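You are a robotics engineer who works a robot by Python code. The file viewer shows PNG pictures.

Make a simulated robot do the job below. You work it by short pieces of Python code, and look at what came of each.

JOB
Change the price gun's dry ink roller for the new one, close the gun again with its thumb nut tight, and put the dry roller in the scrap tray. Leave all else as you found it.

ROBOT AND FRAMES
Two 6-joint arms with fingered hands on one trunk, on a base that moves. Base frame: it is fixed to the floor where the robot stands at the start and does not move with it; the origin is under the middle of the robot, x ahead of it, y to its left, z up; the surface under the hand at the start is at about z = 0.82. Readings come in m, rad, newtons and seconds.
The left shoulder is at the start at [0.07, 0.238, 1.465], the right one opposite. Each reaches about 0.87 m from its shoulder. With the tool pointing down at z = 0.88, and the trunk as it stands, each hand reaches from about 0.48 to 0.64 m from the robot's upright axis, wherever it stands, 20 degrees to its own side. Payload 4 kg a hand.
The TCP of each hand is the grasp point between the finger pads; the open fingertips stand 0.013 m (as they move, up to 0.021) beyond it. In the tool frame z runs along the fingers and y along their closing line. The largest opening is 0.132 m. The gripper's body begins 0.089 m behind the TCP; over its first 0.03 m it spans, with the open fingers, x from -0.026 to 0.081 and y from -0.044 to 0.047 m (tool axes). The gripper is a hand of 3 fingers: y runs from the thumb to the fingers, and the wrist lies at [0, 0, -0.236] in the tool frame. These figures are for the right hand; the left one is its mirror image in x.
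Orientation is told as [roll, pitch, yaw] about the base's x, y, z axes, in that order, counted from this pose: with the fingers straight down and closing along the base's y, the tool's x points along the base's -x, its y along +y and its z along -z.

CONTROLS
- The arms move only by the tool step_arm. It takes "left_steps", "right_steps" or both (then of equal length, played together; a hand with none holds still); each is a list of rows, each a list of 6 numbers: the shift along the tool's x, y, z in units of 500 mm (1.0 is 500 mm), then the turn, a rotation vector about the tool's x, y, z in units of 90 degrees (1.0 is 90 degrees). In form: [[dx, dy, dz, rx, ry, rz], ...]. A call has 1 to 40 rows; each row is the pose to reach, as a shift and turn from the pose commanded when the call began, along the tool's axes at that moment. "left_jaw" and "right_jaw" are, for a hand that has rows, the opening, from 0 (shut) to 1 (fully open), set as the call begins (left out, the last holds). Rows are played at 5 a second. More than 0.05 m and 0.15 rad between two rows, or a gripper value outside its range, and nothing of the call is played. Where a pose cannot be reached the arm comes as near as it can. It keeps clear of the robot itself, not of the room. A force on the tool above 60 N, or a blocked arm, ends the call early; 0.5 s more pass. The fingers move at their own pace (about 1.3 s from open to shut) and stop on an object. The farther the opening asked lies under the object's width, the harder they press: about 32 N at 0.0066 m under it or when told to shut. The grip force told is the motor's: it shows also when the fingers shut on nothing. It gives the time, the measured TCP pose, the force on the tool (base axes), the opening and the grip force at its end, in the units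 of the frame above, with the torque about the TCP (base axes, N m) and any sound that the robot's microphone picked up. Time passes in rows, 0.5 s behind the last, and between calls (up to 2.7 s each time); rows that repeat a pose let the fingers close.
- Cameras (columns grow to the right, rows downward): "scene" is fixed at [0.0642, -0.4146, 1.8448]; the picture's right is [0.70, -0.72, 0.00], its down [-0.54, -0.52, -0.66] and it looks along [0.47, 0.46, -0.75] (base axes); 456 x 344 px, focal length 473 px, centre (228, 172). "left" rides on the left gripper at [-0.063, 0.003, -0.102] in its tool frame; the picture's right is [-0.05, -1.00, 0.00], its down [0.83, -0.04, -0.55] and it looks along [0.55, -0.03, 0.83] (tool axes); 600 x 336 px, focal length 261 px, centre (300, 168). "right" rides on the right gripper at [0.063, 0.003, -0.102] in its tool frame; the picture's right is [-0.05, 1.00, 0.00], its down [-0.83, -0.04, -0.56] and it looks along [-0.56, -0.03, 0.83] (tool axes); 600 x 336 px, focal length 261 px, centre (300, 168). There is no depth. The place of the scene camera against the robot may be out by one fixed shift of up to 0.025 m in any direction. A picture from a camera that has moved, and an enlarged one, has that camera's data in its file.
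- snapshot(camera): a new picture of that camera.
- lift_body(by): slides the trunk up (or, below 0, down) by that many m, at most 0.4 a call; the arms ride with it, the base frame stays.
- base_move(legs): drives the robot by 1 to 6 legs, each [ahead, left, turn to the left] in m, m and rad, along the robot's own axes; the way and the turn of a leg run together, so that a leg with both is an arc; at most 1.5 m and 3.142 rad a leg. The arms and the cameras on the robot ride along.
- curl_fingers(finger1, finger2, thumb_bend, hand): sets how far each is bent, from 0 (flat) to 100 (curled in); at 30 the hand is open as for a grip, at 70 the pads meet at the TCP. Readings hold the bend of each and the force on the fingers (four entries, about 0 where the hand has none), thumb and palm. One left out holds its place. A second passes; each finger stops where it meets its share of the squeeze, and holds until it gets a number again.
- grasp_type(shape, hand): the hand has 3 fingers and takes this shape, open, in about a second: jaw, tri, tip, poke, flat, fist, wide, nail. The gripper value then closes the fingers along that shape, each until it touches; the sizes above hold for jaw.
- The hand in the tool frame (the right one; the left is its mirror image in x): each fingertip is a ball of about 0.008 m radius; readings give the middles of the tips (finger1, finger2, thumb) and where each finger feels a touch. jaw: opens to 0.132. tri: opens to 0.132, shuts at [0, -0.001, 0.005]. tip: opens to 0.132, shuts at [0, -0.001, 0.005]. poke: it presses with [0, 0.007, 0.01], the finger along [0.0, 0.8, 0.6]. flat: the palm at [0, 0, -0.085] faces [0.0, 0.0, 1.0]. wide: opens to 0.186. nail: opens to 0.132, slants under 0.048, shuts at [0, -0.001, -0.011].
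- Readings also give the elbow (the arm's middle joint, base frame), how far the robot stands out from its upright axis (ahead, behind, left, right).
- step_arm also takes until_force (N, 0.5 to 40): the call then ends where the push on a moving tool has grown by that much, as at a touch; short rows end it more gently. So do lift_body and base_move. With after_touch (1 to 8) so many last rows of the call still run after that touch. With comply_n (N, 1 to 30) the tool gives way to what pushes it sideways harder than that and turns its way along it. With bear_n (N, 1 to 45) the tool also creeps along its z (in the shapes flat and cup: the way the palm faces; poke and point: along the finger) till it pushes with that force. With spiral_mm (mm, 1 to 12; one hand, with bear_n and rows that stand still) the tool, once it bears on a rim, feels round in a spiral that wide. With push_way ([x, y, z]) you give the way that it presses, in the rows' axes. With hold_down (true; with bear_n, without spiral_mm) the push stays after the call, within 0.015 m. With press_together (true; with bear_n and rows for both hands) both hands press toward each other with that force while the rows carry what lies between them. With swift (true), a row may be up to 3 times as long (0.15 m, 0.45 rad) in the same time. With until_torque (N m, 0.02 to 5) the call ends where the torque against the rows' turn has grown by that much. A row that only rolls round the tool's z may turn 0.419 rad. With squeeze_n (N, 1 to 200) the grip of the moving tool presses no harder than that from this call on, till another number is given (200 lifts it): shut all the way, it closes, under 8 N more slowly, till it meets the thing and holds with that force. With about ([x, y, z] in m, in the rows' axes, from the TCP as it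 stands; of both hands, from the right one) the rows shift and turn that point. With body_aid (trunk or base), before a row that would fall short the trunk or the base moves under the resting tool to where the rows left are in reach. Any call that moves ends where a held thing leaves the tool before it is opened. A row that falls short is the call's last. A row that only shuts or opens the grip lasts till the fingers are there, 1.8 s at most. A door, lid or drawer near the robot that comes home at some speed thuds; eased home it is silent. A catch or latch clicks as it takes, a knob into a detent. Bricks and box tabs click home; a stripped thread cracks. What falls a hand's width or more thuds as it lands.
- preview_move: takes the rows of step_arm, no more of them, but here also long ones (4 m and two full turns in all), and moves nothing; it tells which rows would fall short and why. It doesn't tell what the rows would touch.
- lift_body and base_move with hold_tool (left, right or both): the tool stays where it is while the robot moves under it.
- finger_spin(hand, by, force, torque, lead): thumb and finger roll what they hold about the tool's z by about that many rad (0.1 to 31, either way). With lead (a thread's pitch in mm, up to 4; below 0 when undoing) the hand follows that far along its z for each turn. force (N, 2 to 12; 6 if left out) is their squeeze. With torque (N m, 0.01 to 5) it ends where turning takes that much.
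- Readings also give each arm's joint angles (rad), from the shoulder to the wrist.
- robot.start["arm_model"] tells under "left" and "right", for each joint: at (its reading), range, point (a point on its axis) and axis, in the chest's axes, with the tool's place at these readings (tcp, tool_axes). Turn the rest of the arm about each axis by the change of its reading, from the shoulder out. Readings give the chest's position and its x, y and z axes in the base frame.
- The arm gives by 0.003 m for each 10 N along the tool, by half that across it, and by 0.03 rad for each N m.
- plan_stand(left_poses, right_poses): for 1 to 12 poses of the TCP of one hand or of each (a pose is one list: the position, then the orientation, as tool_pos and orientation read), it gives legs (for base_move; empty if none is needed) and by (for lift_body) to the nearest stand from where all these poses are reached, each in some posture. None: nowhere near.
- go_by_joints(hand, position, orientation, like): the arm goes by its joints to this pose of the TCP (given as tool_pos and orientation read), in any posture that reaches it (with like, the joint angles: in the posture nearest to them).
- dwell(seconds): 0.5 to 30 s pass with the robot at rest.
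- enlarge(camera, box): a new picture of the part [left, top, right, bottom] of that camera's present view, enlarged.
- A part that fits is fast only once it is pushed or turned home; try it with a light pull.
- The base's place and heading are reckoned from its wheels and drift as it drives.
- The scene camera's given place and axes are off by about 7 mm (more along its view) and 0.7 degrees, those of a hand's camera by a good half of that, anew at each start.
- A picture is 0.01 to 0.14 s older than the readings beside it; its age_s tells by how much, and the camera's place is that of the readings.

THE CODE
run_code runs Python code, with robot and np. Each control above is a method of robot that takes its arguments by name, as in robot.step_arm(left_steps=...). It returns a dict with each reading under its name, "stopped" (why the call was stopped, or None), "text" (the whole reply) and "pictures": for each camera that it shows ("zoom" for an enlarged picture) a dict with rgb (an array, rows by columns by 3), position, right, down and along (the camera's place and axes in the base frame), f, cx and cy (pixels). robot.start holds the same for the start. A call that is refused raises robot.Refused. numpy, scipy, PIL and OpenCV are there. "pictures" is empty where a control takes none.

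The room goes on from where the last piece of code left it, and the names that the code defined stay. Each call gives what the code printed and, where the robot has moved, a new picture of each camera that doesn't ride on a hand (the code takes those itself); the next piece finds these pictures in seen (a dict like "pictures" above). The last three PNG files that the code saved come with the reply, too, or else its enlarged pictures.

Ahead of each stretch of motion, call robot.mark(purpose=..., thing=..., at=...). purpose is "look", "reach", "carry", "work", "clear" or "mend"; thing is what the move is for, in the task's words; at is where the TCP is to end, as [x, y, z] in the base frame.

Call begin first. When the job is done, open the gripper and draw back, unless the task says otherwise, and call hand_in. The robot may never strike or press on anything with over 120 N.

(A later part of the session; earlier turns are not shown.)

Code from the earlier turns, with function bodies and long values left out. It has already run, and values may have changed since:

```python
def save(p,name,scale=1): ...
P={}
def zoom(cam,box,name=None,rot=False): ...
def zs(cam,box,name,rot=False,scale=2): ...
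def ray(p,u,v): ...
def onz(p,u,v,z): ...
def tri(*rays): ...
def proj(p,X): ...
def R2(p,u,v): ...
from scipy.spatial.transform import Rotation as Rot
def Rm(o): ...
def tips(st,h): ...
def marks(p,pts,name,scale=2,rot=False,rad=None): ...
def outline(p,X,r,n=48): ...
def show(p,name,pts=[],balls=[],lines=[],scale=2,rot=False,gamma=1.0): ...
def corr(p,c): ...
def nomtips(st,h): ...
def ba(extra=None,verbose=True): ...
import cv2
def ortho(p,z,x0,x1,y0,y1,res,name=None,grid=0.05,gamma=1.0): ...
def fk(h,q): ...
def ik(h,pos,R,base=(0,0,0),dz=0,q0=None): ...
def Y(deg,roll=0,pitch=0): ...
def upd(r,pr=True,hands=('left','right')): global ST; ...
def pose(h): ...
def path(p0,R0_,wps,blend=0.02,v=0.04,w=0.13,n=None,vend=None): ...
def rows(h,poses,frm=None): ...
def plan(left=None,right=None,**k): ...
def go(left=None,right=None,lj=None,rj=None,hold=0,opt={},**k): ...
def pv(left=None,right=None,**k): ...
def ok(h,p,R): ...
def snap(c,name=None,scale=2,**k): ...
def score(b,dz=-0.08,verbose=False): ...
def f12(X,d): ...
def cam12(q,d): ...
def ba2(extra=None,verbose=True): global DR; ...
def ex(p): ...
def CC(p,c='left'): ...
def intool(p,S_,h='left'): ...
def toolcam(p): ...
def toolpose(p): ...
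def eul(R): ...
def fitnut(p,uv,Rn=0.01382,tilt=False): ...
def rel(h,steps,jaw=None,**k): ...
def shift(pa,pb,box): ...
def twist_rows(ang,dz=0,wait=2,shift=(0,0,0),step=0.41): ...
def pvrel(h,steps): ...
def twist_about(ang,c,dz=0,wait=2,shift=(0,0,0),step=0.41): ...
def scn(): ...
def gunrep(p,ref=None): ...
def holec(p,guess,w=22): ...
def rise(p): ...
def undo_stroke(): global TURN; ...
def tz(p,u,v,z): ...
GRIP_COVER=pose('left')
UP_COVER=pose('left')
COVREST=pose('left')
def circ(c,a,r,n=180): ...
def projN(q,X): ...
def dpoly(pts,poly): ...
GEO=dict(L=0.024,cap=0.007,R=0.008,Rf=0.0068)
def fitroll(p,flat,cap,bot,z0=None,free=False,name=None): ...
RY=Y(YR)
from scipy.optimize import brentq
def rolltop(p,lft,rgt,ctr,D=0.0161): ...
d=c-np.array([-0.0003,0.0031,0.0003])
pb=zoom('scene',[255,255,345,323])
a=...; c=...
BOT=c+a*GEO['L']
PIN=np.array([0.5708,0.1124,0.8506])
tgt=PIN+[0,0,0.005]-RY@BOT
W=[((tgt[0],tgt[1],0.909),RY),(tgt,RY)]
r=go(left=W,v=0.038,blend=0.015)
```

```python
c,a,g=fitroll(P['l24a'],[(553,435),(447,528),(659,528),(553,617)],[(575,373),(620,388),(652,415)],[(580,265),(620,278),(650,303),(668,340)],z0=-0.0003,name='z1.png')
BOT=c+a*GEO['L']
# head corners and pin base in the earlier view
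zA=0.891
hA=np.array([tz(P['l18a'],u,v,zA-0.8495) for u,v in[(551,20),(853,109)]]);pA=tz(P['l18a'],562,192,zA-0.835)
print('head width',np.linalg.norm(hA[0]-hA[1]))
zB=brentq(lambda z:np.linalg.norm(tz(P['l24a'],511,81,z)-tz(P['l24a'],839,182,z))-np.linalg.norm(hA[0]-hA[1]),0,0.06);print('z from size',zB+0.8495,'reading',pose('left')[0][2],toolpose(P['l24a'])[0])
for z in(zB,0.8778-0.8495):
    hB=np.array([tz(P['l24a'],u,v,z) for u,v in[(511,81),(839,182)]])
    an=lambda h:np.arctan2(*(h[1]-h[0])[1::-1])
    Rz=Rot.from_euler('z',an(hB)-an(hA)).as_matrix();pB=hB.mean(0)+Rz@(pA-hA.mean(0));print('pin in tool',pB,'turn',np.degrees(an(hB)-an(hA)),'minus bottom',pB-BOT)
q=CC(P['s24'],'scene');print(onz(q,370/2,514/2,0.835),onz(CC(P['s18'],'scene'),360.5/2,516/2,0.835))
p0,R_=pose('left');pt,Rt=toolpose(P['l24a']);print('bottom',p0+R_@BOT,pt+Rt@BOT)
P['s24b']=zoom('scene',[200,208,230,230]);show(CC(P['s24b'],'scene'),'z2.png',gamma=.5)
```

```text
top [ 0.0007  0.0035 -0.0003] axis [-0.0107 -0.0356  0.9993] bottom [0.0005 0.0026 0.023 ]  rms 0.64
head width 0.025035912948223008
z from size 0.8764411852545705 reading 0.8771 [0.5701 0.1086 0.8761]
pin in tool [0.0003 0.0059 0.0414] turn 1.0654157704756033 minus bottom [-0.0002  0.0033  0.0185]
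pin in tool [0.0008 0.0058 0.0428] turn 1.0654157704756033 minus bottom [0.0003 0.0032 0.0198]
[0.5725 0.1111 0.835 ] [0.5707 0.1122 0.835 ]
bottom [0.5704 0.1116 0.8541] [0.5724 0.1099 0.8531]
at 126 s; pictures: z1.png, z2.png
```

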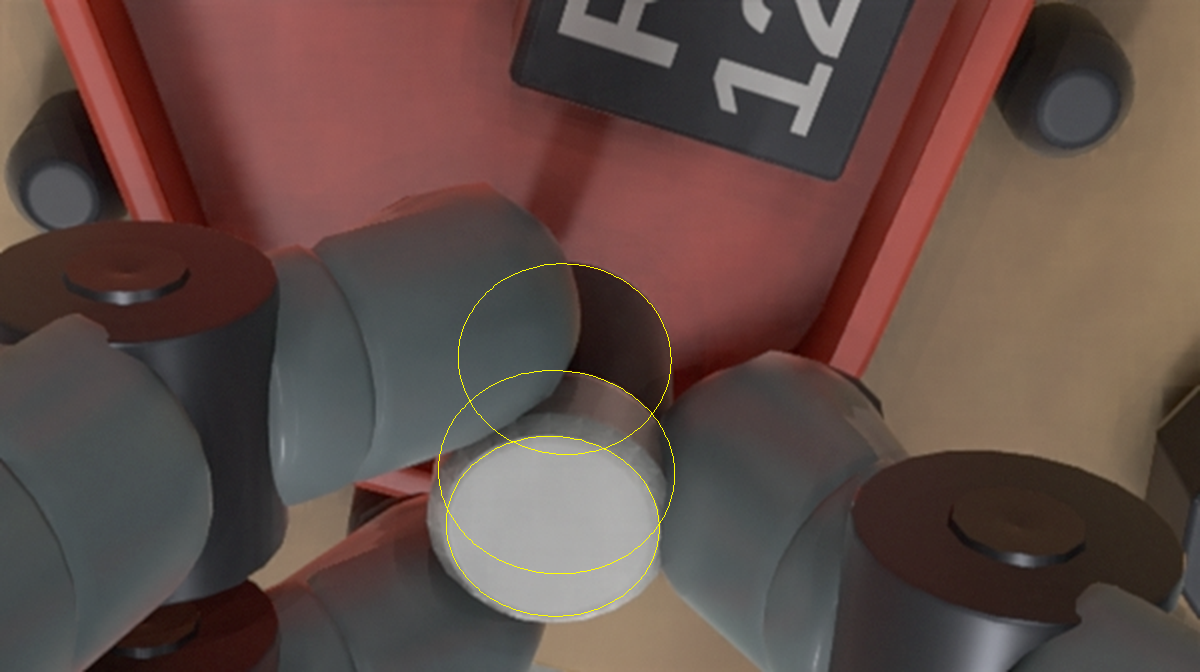

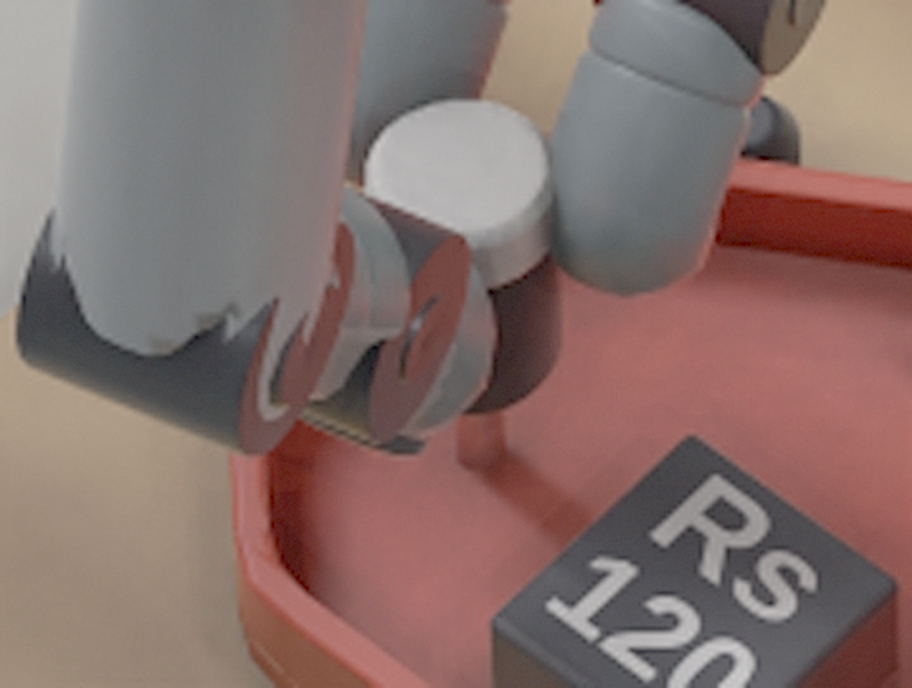

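```python
rv=np.cross(a,[0,0,1.]);Rr_=Rot.from_rotvec(rv).as_matrix()
d=np.array([0.0005,0.0029,0.0005])+BOT-Rr_@BOT
r=rel('left',[tuple(d*.6)+tuple(rv*.6),tuple(d)+tuple(rv)])
P['l25a']=zoom('left',[245,85,365,180]);show(CC(P['l25a']),'z1.png',gamma=.7)
P['s25b']=zoom('scene',[200,208,230,230]);show(CC(P['s25b'],'scene'),'z2.png',gamma=.5)
```

```text
t 127.2 stopped: None
  left [0.5694, 0.1115, 0.8764] [  1.9   0.6 -72. ] F [0.5, -0.5, -0.8] T [0.06, -0.01, -0.01] w 0.007 g 8.8 ff [4.0, 5.3, 0.0, 0.0, 6.8, 0.0]
  > left joints allow a turn about the tool's z of: [3.142, -2.793]
at 127 s; pictures: scene, z1.png, z2.png
```

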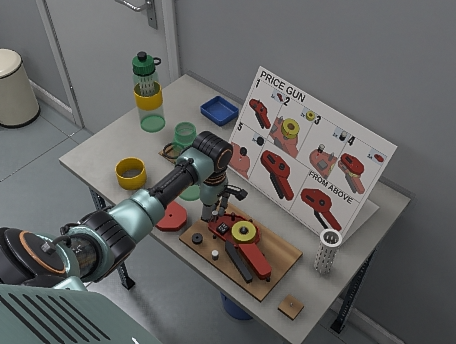

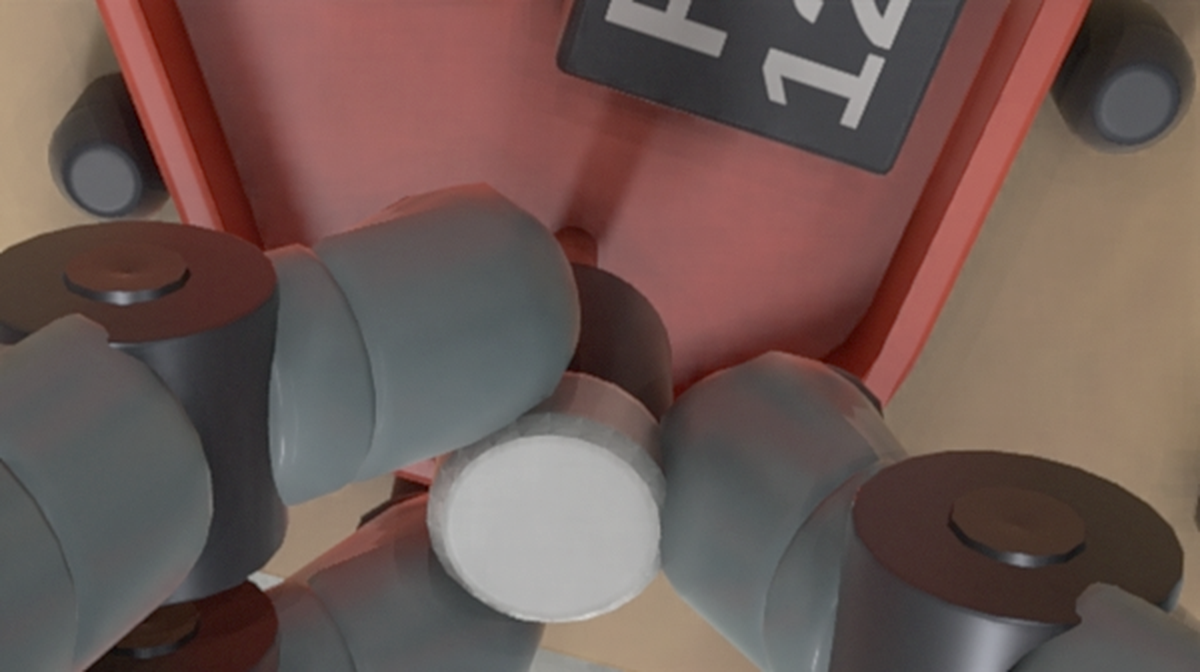

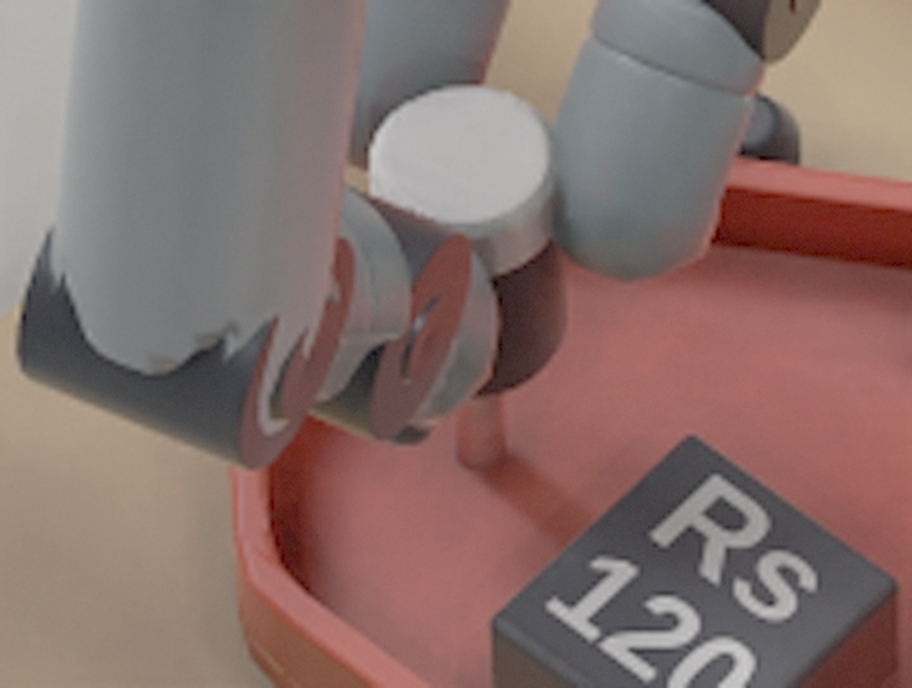

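```python
X,e=tri(R2(toolcam(P['l25a']),575,249),(BOT,a));print('axis meets pin base at',X,'distance below bottom',(X-BOT)@a,e)
for zz in(0.0415,0.0425):
    pb_=tz(P['l25a'],575,249,zz);print(pb_-(BOT+a*(zz-BOT[2])))
robot.mark(purpose='work',thing='new ink roller',at=[0.5694,0.1115,0.857])
r=rel('left',[tuple(a*z) for z in np.arange(0.002,0.0235,0.003)],until_force=2.5)
P['l26a']=zoom('left',[245,85,365,180]);show(CC(P['l26a']),'z1.png',gamma=.7)
P['s26']=zoom('scene',[195,190,271,247]);show(CC(P['s26'],'scene'),'z2.png',gamma=.6)
```

```text
axis meets pin base at [0.0003 0.0018 0.0435] distance below bottom 0.02060303604177616 [0.00010792211815715915, 0.00010792211815715962]
[-0.0009 -0.0002  0.    ]
[-0.0005 -0.0002  0.    ]
t 129.4 stopped: stopped in row 8 (left hand): the force on the tool changed by as much as was asked; the commanded pose now lies on the row's line, as far along as the tool got
  left [0.5688, 0.1123, 0.8577] [  1.9   0.6 -72. ] F [-0.7, -1.1, -0.3] T [-0.01, -0.01, -0.04] w 0.0068 g 8.6 ff [4.4, 6.1, 0.1, 0.0, 7.0, 0.0]
  > left joints allow a turn about the tool's z of: [3.142, -2.793]
  > stopped in row 8 (left hand): the force on the tool changed by as much as was asked; the commanded pose now lies on the row's line, as far along as the tool got
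at 129 s; pictures: scene, z1.png, z2.png
```

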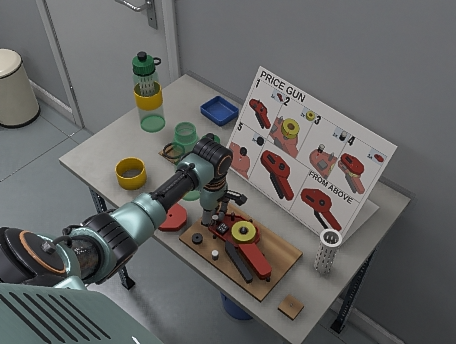

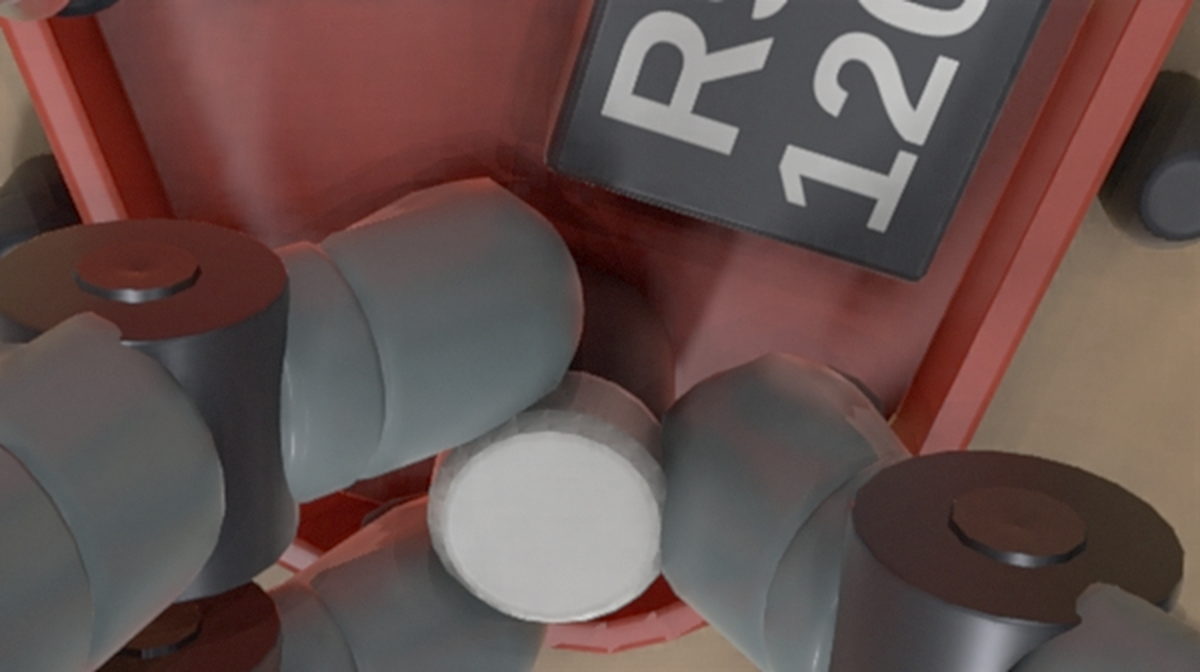

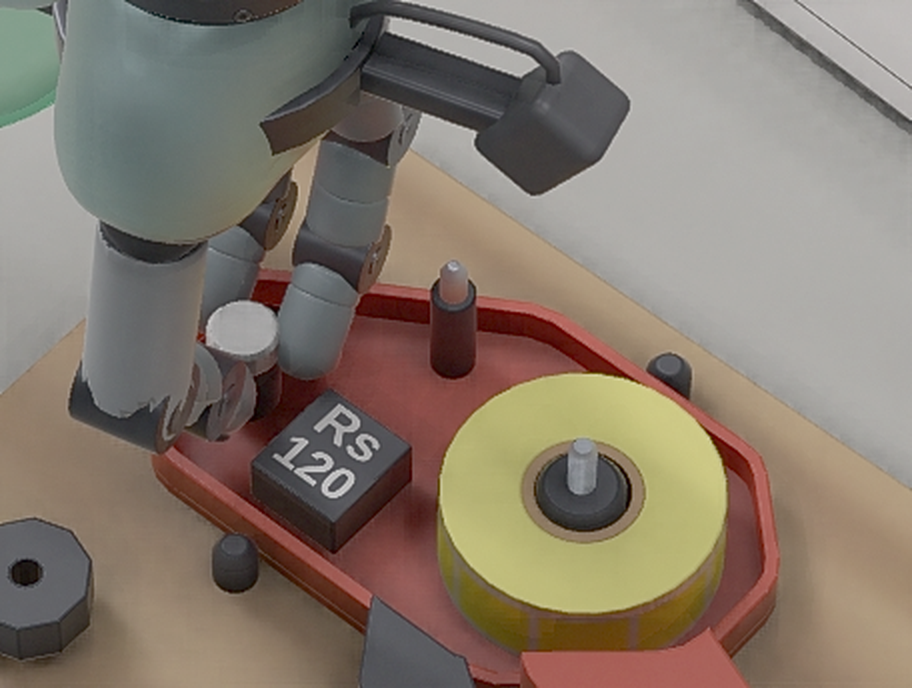

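```python
p0,R_=pose('left')
robot.mark(purpose='clear',thing='new ink roller',at=list(p0+[0,0,0.035]))
r=rel('left',[(0,0,0)],jaw=0.017)
P['l27a']=zoom('left',[255,115,355,185]);show(CC(P['l27a']),'z1.png',gamma=.7)
CRp=(COVREST[0]+toolpose(P['l13'])[0]+toolpose(P['l14'])[0]+np.array([0.4845,0.2629,0.8537]))/4;print(CRp)
RC=Y(-86.9)
robot.mark(purpose='reach',thing='cover',at=list(CRp))
W=[(p0+[0,0,0.035],None),((0.505,0.16,0.895),Y(-82)),(CRp+[0,0,0.035],RC),(CRp+[0,0,0.018],RC)]
r=go(left=W,v=0.038,blend=0.02,lj=0.024)
P['l28']=snap('left','z2.png');P['l28c']=zoom('left',[205,0,305,56])
P['s28']=zoom('scene',[195,190,271,247]);show(CC(P['s28'],'scene'),'z3.png',gamma=.7)
```

```text
t 130.5 stopped: None
  left [0.5693, 0.1123, 0.8572] [  1.9   0.7 -72. ] F [-0.2, -0.2, 0.6] T [0.02, -0.04, -0.01] w 0.0155 g 0.1 ff [0.0, 0.4, 0.0, 0.0, 0.0, 0.0]
  > left joints allow a turn about the tool's z of: [3.142, -2.793]
[0.4845 0.2629 0.8536]
t 132.7 stopped: None
  left [0.4837, 0.2636, 0.8722] [  0.   -0.4 -86.7] F [-0.6, 0.8, 0.3] T [0.0, 0.03, 0.02] w 0.0236 g 0.0 ff [0.0, 0.0, 0.1, 0.0, 0.1, 0.0]
  > left joints allow a turn about the tool's z of: [2.793, -3.142]
at 133 s; pictures: scene, z1.png, z2.png, z3.png
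```

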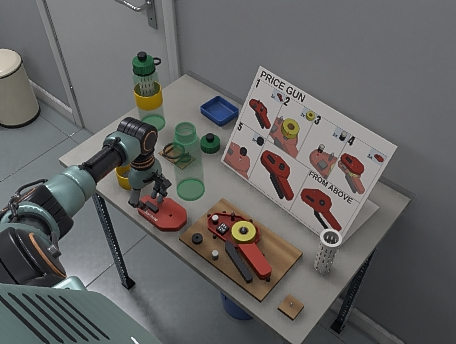

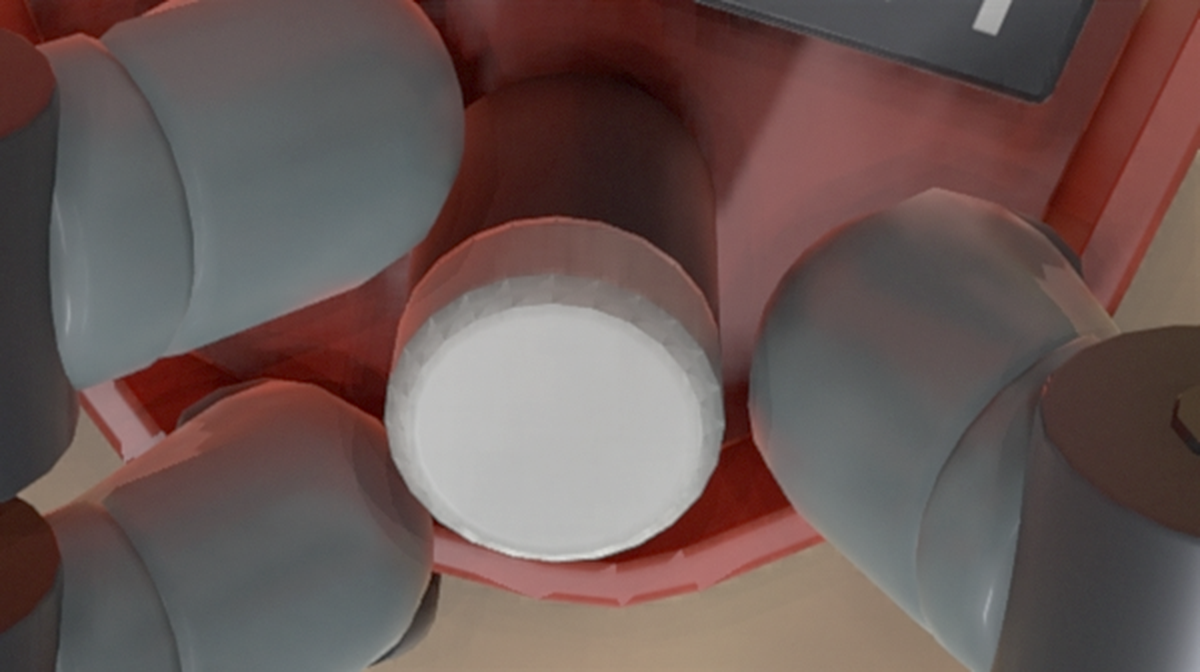

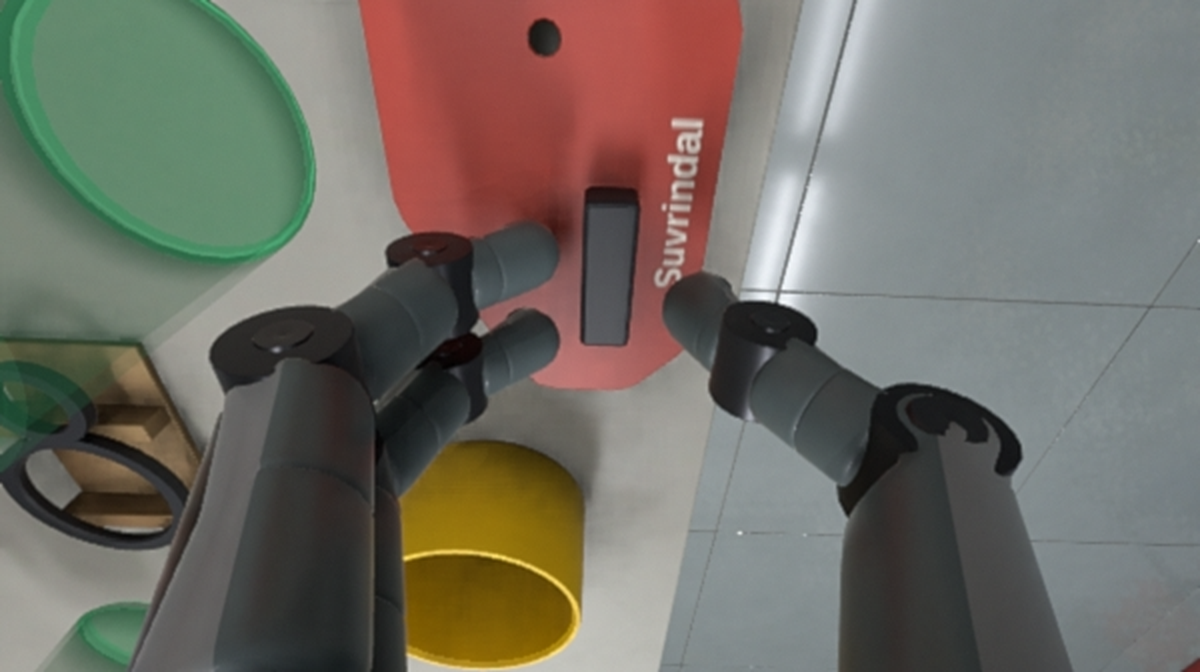

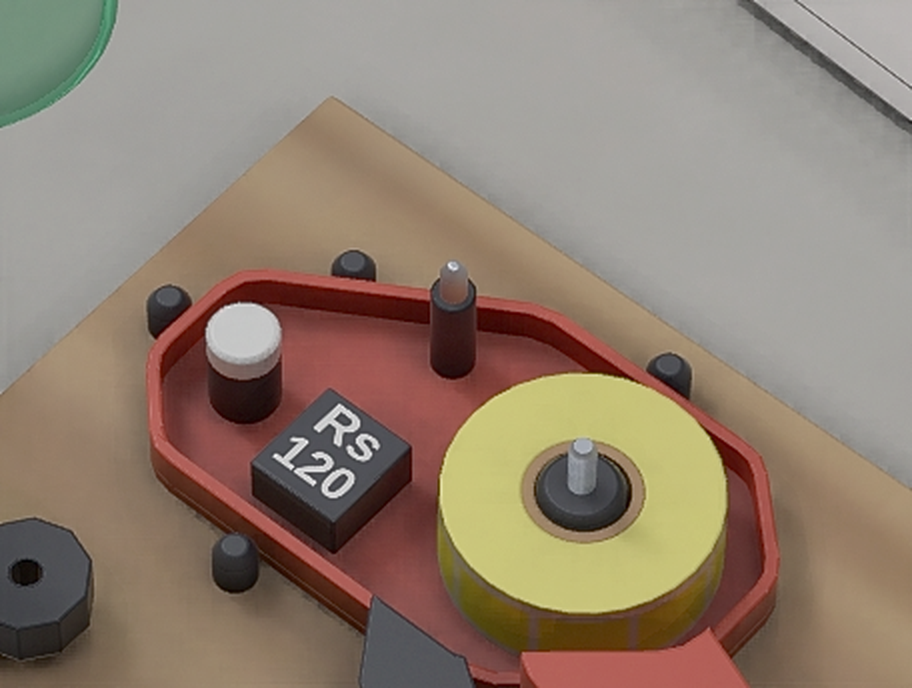

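```python
def darkc(p,th=0.55):
    a=np.asarray(p['rgb']).astype(float);m=((a[...,0]-a[...,1])<35).astype(np.uint8)
    n,lab,stt,cen=cv2.connectedComponentsWithStats(m);i=1+np.argmax(stt[1:,4]);return (cen[i]+.5)*2,np.sqrt(stt[i,4]/np.pi)*2
for k in('l12c','l13c','l14c','l28c'): print(k,darkc(P[k]))
(c14,r14),(c28,r28)=darkc(P['l14c']),darkc(P['l28c'])
zH=0.0142
h14=tz(P['l14c'],*c14,zH);z28=(zH+0.1022)*r14/r28-0.1022;h28=tz(P['l28c'],*c28,z28);print(h14,h28,h28-h14)
d=h28-h14;d[2]=0.018
r=rel('left',[(d[0]*.6,d[1]*.6,d[2]*.3),(d[0],d[1],d[2]*.75),tuple(d)])
r=rel('left',[(0,0,0)]*2,jaw=0,squeeze_n=16);print(r['left_fingertips'])
P['l29']=snap('left','z1.png');P['l29c']=zoom('left',[205,0,305,56]);print(darkc(P['l29c']))
```

```text
l12c (array([779.9589, 249.2603]), np.float64(116.73135657463983))
l13c (array([767.1361, 256.3219]), np.float64(123.12783299953583))
l14c (array([768.1385, 253.423 ]), np.float64(123.10197830026091))
l28c (array([806.1763, 227.1315]), np.float64(107.9594127091551))
[-0.0531  0.0172  0.0142] [-0.0526  0.0173  0.0305] [0.0005 0.0002 0.0163]
t 133.6 stopped: None
  left [0.4855, 0.2629, 0.8529] [  0.   -0.4 -86.7] F [0.2, 1.1, 0.3] T [0.01, -0.01, -0.03] w 0.0236 g 0.0 ff [0.1, 0.3, 0.0, 0.0, 0.0, 0.0]
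  > left joints allow a turn about the tool's z of: [2.618, -3.142]
t 134.9 stopped: None
  left [0.4852, 0.2633, 0.8528] [  0.   -0.4 -86.7] F [0.3, -0.5, 0.0] T [-0.01, -0.01, 0.04] w 0.0105 g 15.9 ff [7.9, 7.2, 0.1, 0.0, 15.3, 0.0]
  > left joints allow a turn about the tool's z of: [2.618, -3.142]
[[-0.0119, 0.012, 0.0058], [0.012, 0.0115, 0.0047], [-0.0002, -0.0132, 0.0042]]
(array([821.9914, 213.4926]), np.float64(125.2551702335144))
at 135 s; pictures: scene, z1.png
```

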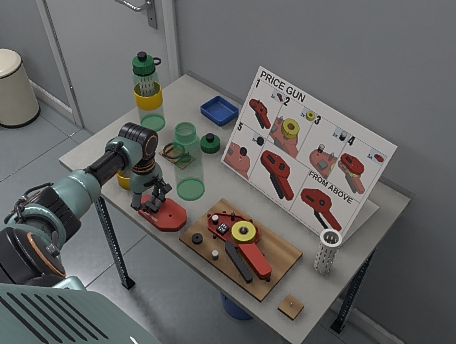

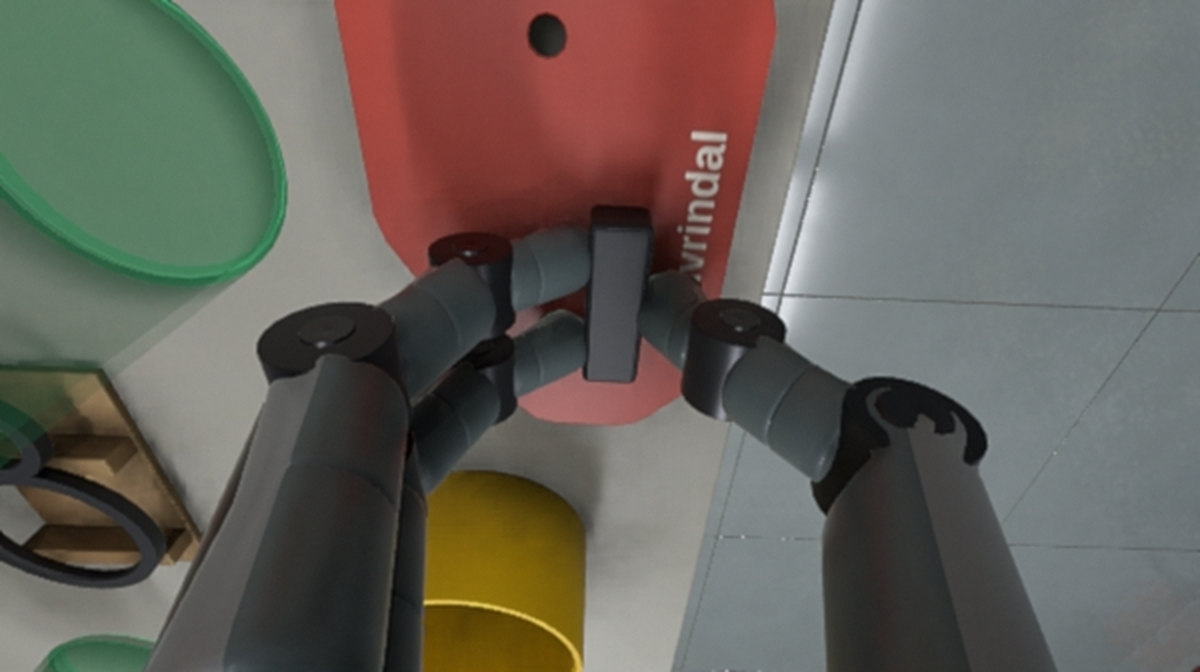

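```python
def coverfeat(p,z):
    a=np.asarray(p['rgb']).astype(float);red=(a[...,0]-a[...,1])/(a[...,0]+10)
    q=toolcam(p);out={}
    for n,(us,vs,sg) in {'far':((150,215),range(6,95,4),1),'near':((345,400),range(25,62,3),-1)}.items():
        pts=[]
        for v in vs:
            row=red[v,us[0]:us[1]];inn=np.median(row[-8:] if sg>0 else row[:8]);th=inn*0.72
            idx=range(len(row)-1,0,-1) if sg>0 else range(0,len(row)-1)
            for i in idx:
                j=i-sg
                if row[j]<th<=row[i]:
                    u=us[0]+i+(j-i)*(row[i]-th)/(row[i]-row[j])+.5;pts.append(onz(q,u,v+.5,z));break
        pts=np.array(pts);k=np.polyfit(pts[:,0],pts[:,1],1);out[n]=(round(np.degrees(np.arctan(k[0])),2),round(np.polyval(k,-0.035),5),round(np.std(pts[:,1]-np.polyval(k,pts[:,0])),5))
    return out
for k,z in(('l11',.0142),('l12',.0142),('l13',.0142),('l29',.0132)): print(k,coverfeat(P[k],z))
h12=tz(P['l12c'],774,252,0.0142);h29=tz(P['l29c'],*darkc(P['l29c'])[0],0.0130);print(h12,h14,h29)
q=CC(P['s28'],'scene');STUD=onz(q,582/2,445/2,0.8753);GP=onz(q,453/2,266/2,0.870);print(STUD,GP)
q=CC(P['s13'],'scene');print(onz(q,575/2,448/2,0.8753),onz(q,447/2,267.5/2,0.870))
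print(GRIP_COVER[0],toolpose(P['l11'])[0],UP_COVER[0],toolpose(P['l12'])[0])
```

```text
l11 {'far': (np.float64(-0.3), np.float64(0.05654), np.float64(0.00015)), 'near': (np.float64(-0.45), np.float64(-0.02755), np.float64(5e-05))}
l12 {'far': (np.float64(-0.31), np.float64(0.05577), np.float64(2e-05)), 'near': (np.float64(1.03), np.float64(-0.02667), np.float64(9e-05))}
l13 {'far': (np.float64(-0.51), np.float64(0.05658), np.float64(3e-05)), 'near': (np.float64(-0.28), np.float64(-0.02655), np.float64(3e-05))}
l29 {'far': (np.float64(0.72), np.float64(0.05485), np.float64(2e-05)), 'near': (np.float64(0.54), np.float64(-0.02806), np.float64(3e-05))}
[-0.0531  0.017   0.0142] [-0.0531  0.0172  0.0142] [-0.0544  0.0153  0.013 ]
[0.5922 0.0324 0.8753] [0.6091 0.0859 0.87  ]
[0.5906 0.0329 0.8753] [0.6079 0.0865 0.87  ]
[0.5697 0.0864 0.8781] [0.5703 0.0859 0.8784] [0.5711 0.0862 0.9243] [0.5713 0.0874 0.9232]
at 135 s; pictures: none, as the robot has not moved
```

```python
q=CC(P['s9'],'scene');hs=onz(q,676/2,350/2,.864);hp=onz(q,572/2,187/2,.864);ss=onz(q,682/2,324/2,.8753);sp=onz(q,574/2,175/2,.870)
ang=lambda v:np.degrees(np.arctan2(v[1],v[0]))
print('cover',hs,hp,ang(hp-hs),np.linalg.norm(hp-hs),'body',ss,sp,ang(sp-ss),'body now',ang(GP-STUD))
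G=np.array([0.5706,0.0865,0.8781]);st_t=tz(P['l11c'],710,254,0.003);print('stud by hand cam',G+RC@st_t)
dyaw=ang(GP-STUD)-ang(hp-hs);print('dyaw',dyaw)
yawC=-86.9+dyaw+1.0      # tool z points down: +1 deg in the tool is -1 deg in the base
RC2=Y(yawC);studH=G+RC@st_t+(STUD-np.array([0.5906,0.0329,0.8753]))
tgt=studH-RC2@h29;tgt[2]=0.864+0.0130+0.019;print(yawC,tgt)
p0,R_=pose('left')
robot.mark(purpose='carry',thing='cover',at=[tgt[0],tgt[1],0.877])
W=[(p0+[0,0,0.068],None),((0.50,0.15,0.923),RC2),((tgt[0],tgt[1],0.923),RC2)]
r=go(left=W,v=0.035,blend=0.025)
P['l30']=snap('left','z1.png');print(coverfeat(P['l30'],.0132))
P['l30c']=zoom('left',[205,0,305,56]);show(CC(P['l30c']),'z2.png',gamma=.7)
P['s30']=scn();show(CC(P['s30'],'scene'),'z3.png',gamma=.7)
```

```text
cover [0.5904 0.0339 0.864 ] [0.608  0.0872 0.864 ] 71.6389534230467 0.05613418065661785 body [0.5912 0.033  0.8753] [0.6079 0.0864 0.87  ] 72.61788255628811 body now 72.44652049504802
stud by hand cam [0.5913 0.0336 0.8751]
dyaw 0.8075670720013193
-85.09243292799869 [0.5729 0.086  0.896 ]
t 138.2 stopped: None
  left [0.574, 0.0863, 0.9195] [ -0.1   0.1 -85.1] F [1.4, -0.7, -0.2] T [-0.01, 0.02, -0.01] w 0.0104 g 15.7 ff [8.0, 7.3, 0.0, 0.1, 16.0, 0.0]
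  > left joints allow a turn about the tool's z of: [2.967, -2.967]
{'far': (np.float64(0.92), np.float64(0.05469), np.float64(2e-05)), 'near': (np.float64(2.19), np.float64(-0.02779), np.float64(8e-05))}
at 138 s; pictures: scene, z1.png, z2.png, z3.png
```

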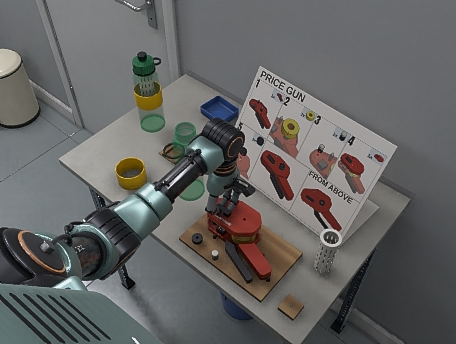

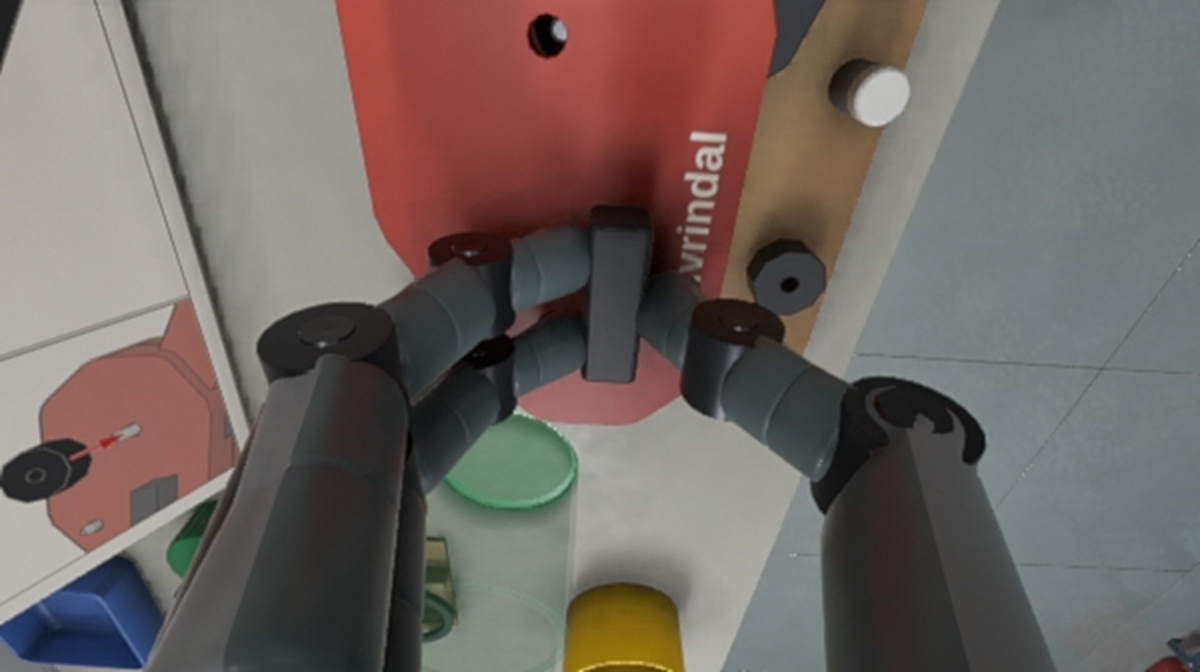

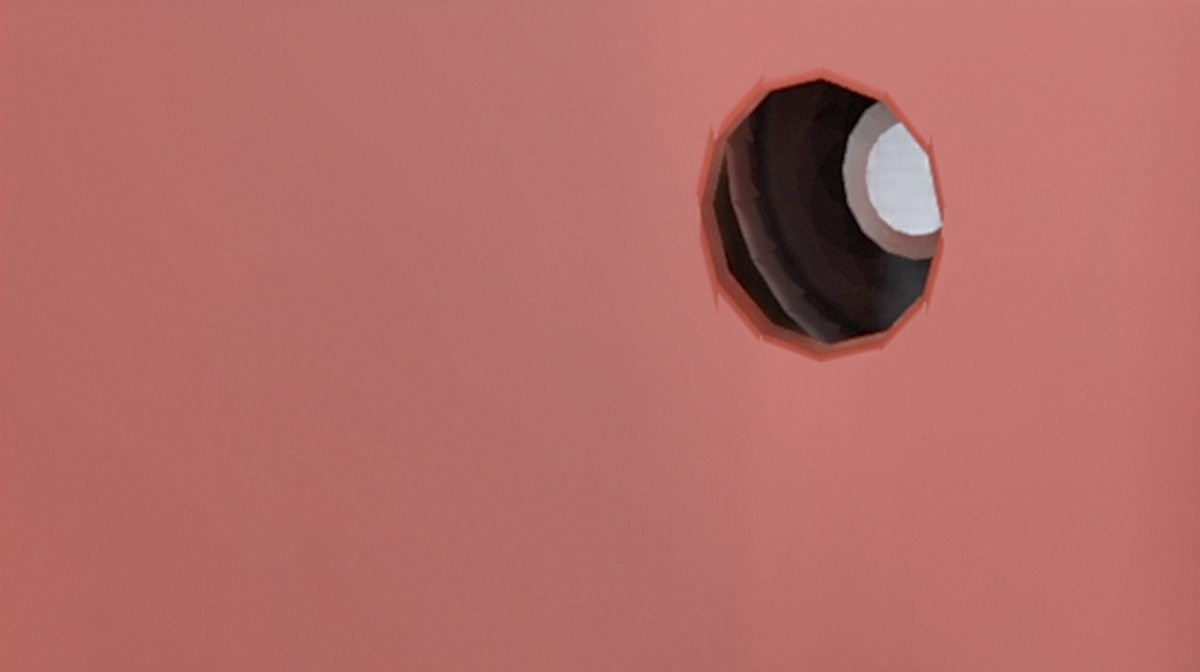

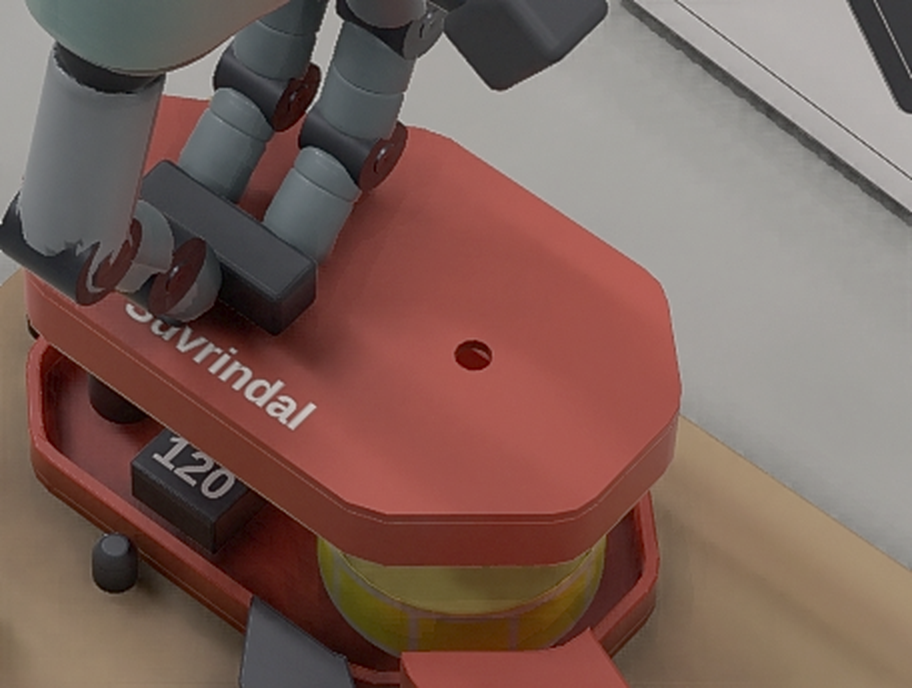

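```python
p0,R_=pose('left');pt,Rt=toolpose(P['l30c']);print(p0,pt,eul(Rt))
zc=(p0[2]+pt[2])/2
hole=tz(P['l30c'],822,214,0.0130);stud=tz(P['l30c'],914,179,zc-0.8753);print(hole,stud,stud-hole)
q=CC(P['s30'],'scene');zt=zc-0.0130
h=onz(q,473/2,355/2,zt);print('scene hole',h,'stud',STUD)
e=[onz(q,u/2,v/2,zt) for u,v in[(387,513),(575,513)]];print('rear facet',ang(e[1]-e[0]))
e=[onz(q,u/2,v/2,zt) for u,v in[(452,137),(642,265)]];print('far edge',ang(e[1]-e[0]))
q=CC(P['s28'],'scene');e=[onz(q,u/2,v/2,.843) for u,v in[(560,316),(745,440)]];print('body far edge',ang(e[1]-e[0]))
d=stud-hole;d[2]=zc-0.8945
r=rel('left',[(d[0]*.6,d[1]*.6,d[2]*.2),(d[0],d[1],d[2]*.55),(d[0],d[1],d[2]*.87),tuple(d)])
P['l31c']=zoom('left',[205,0,305,56]);show(CC(P['l31c']),'z1.png',gamma=.7)
P['s31']=scn();show(CC(P['s31'],'scene'),'z2.png',gamma=.7)
P['l31']=snap('left','z3.png')
```

```text
[0.574  0.0863 0.9195] [0.5748 0.0842 0.9195] [ -0.0478   0.1565 -85.2347]
[-0.0543  0.0153  0.013 ] [-0.0535  0.0141  0.0442] [ 0.0009 -0.0012  0.0312]
scene hole [0.5935 0.0316 0.9065] stud [0.5922 0.0324 0.8753]
rear facet -45.44640298523595
far edge -86.3066126673449
body far edge -85.37896984340205
t 139.2 stopped: None
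  left [0.5708, 0.087, 0.8969] [ -0.1   0.  -85.1] F [-0.6, 0.4, -0.1] T [0.01, 0.01, 0.03] w 0.0104 g 16.1 ff [8.0, 7.3, 0.1, 0.0, 16.0, 0.1]
  > left joints allow a turn about the tool's z of: [2.967, -2.967]
at 139 s; pictures: scene, z1.png, z2.png, z3.png
```

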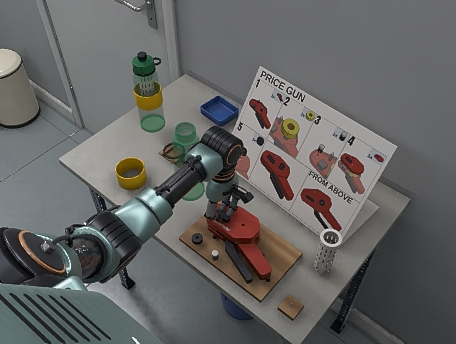

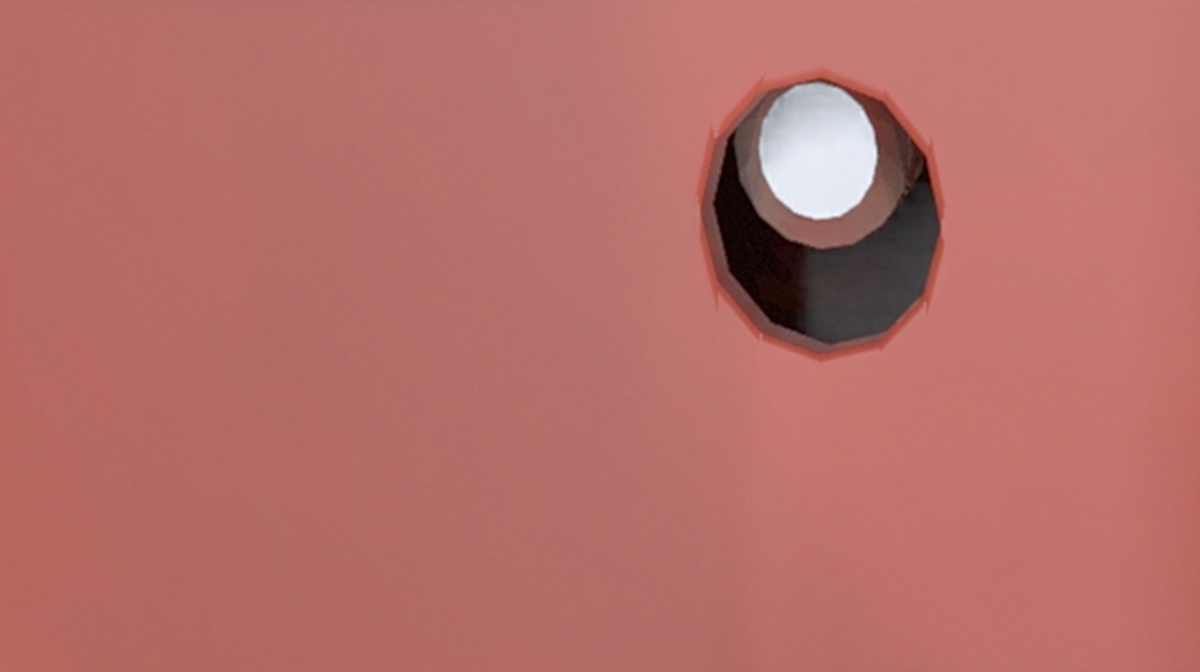

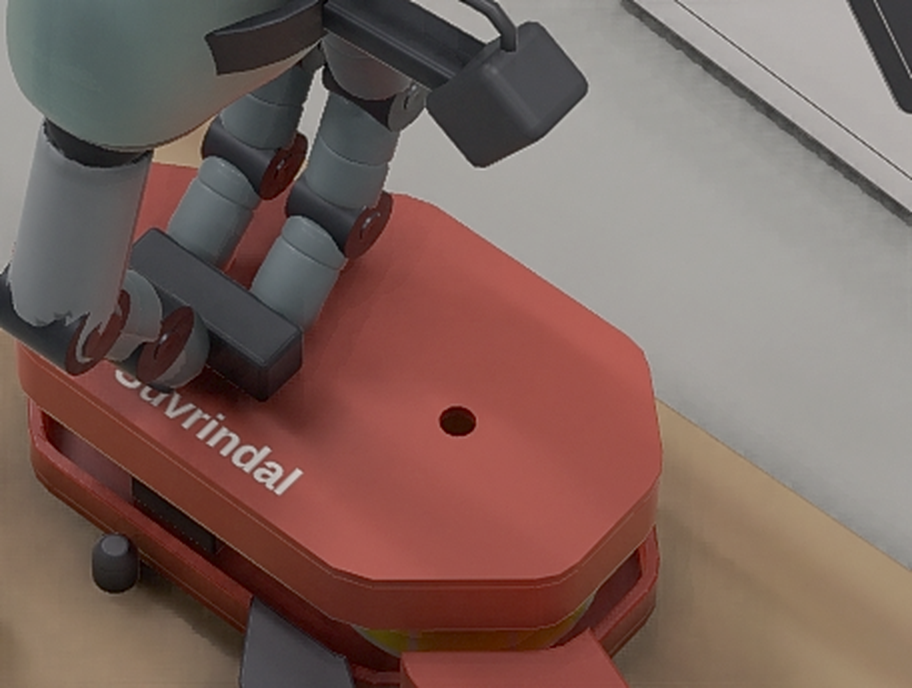

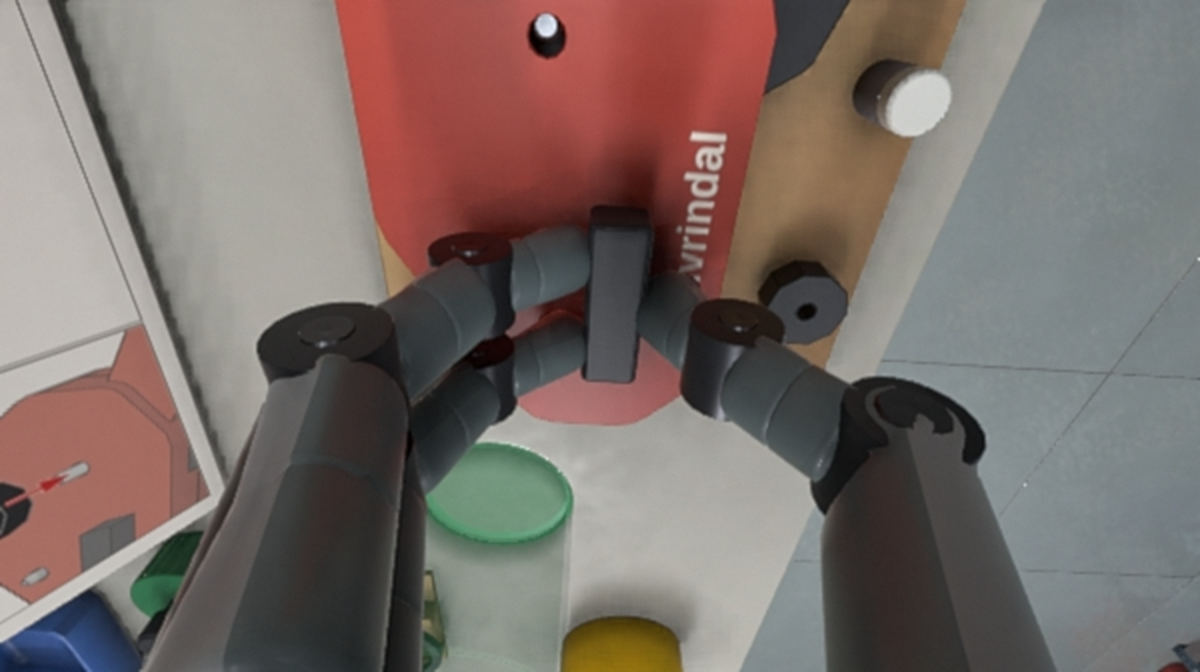

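```python
p0,R_=pose('left');pt,Rt=toolpose(P['l31c']);zc=(p0[2]+pt[2])/2;print(pt)
stud=tz(P['l31c'],818,150,zc-0.8753);d=(stud-hole);print(d)
d=d*0.85
robot.mark(purpose='work',thing='cover',at=[0.572,0.086,0.877])
r=rel('left',[(d[0],d[1],z) for z in (0.001,0.004,0.007,0.010,0.013,0.016,0.019,0.021,0.023)],until_force=3.5)
P['l32c']=zoom('left',[205,0,305,56]);show(CC(P['l32c']),'z1.png',gamma=.7)
P['s32']=scn();show(CC(P['s32'],'scene'),'z2.png',gamma=.7)
```

```text
[0.5721 0.0874 0.8961]
[-0.0013  0.0008  0.0082]
t 141.8 stopped: stopped in row 9 (left hand): the force on the tool changed by as much as was asked; the commanded pose now lies on the row's line, as far along as the tool got
  left [0.5731, 0.0868, 0.8765] [  0.1  -0.1 -85.3] F [0.1, -0.1, 1.4] T [0.01, -0.01, 0.01] w 0.0104 g 15.8 ff [9.3, 7.1, 0.0, 0.0, 15.4, 0.0]
  > left joints allow a turn about the tool's z of: [2.967, -2.967]
  > stopped in row 9 (left hand): the force on the tool changed by as much as was asked; the commanded pose now lies on the row's line, as far along as the tool got
at 142 s; pictures: scene, z1.png, z2.png
```

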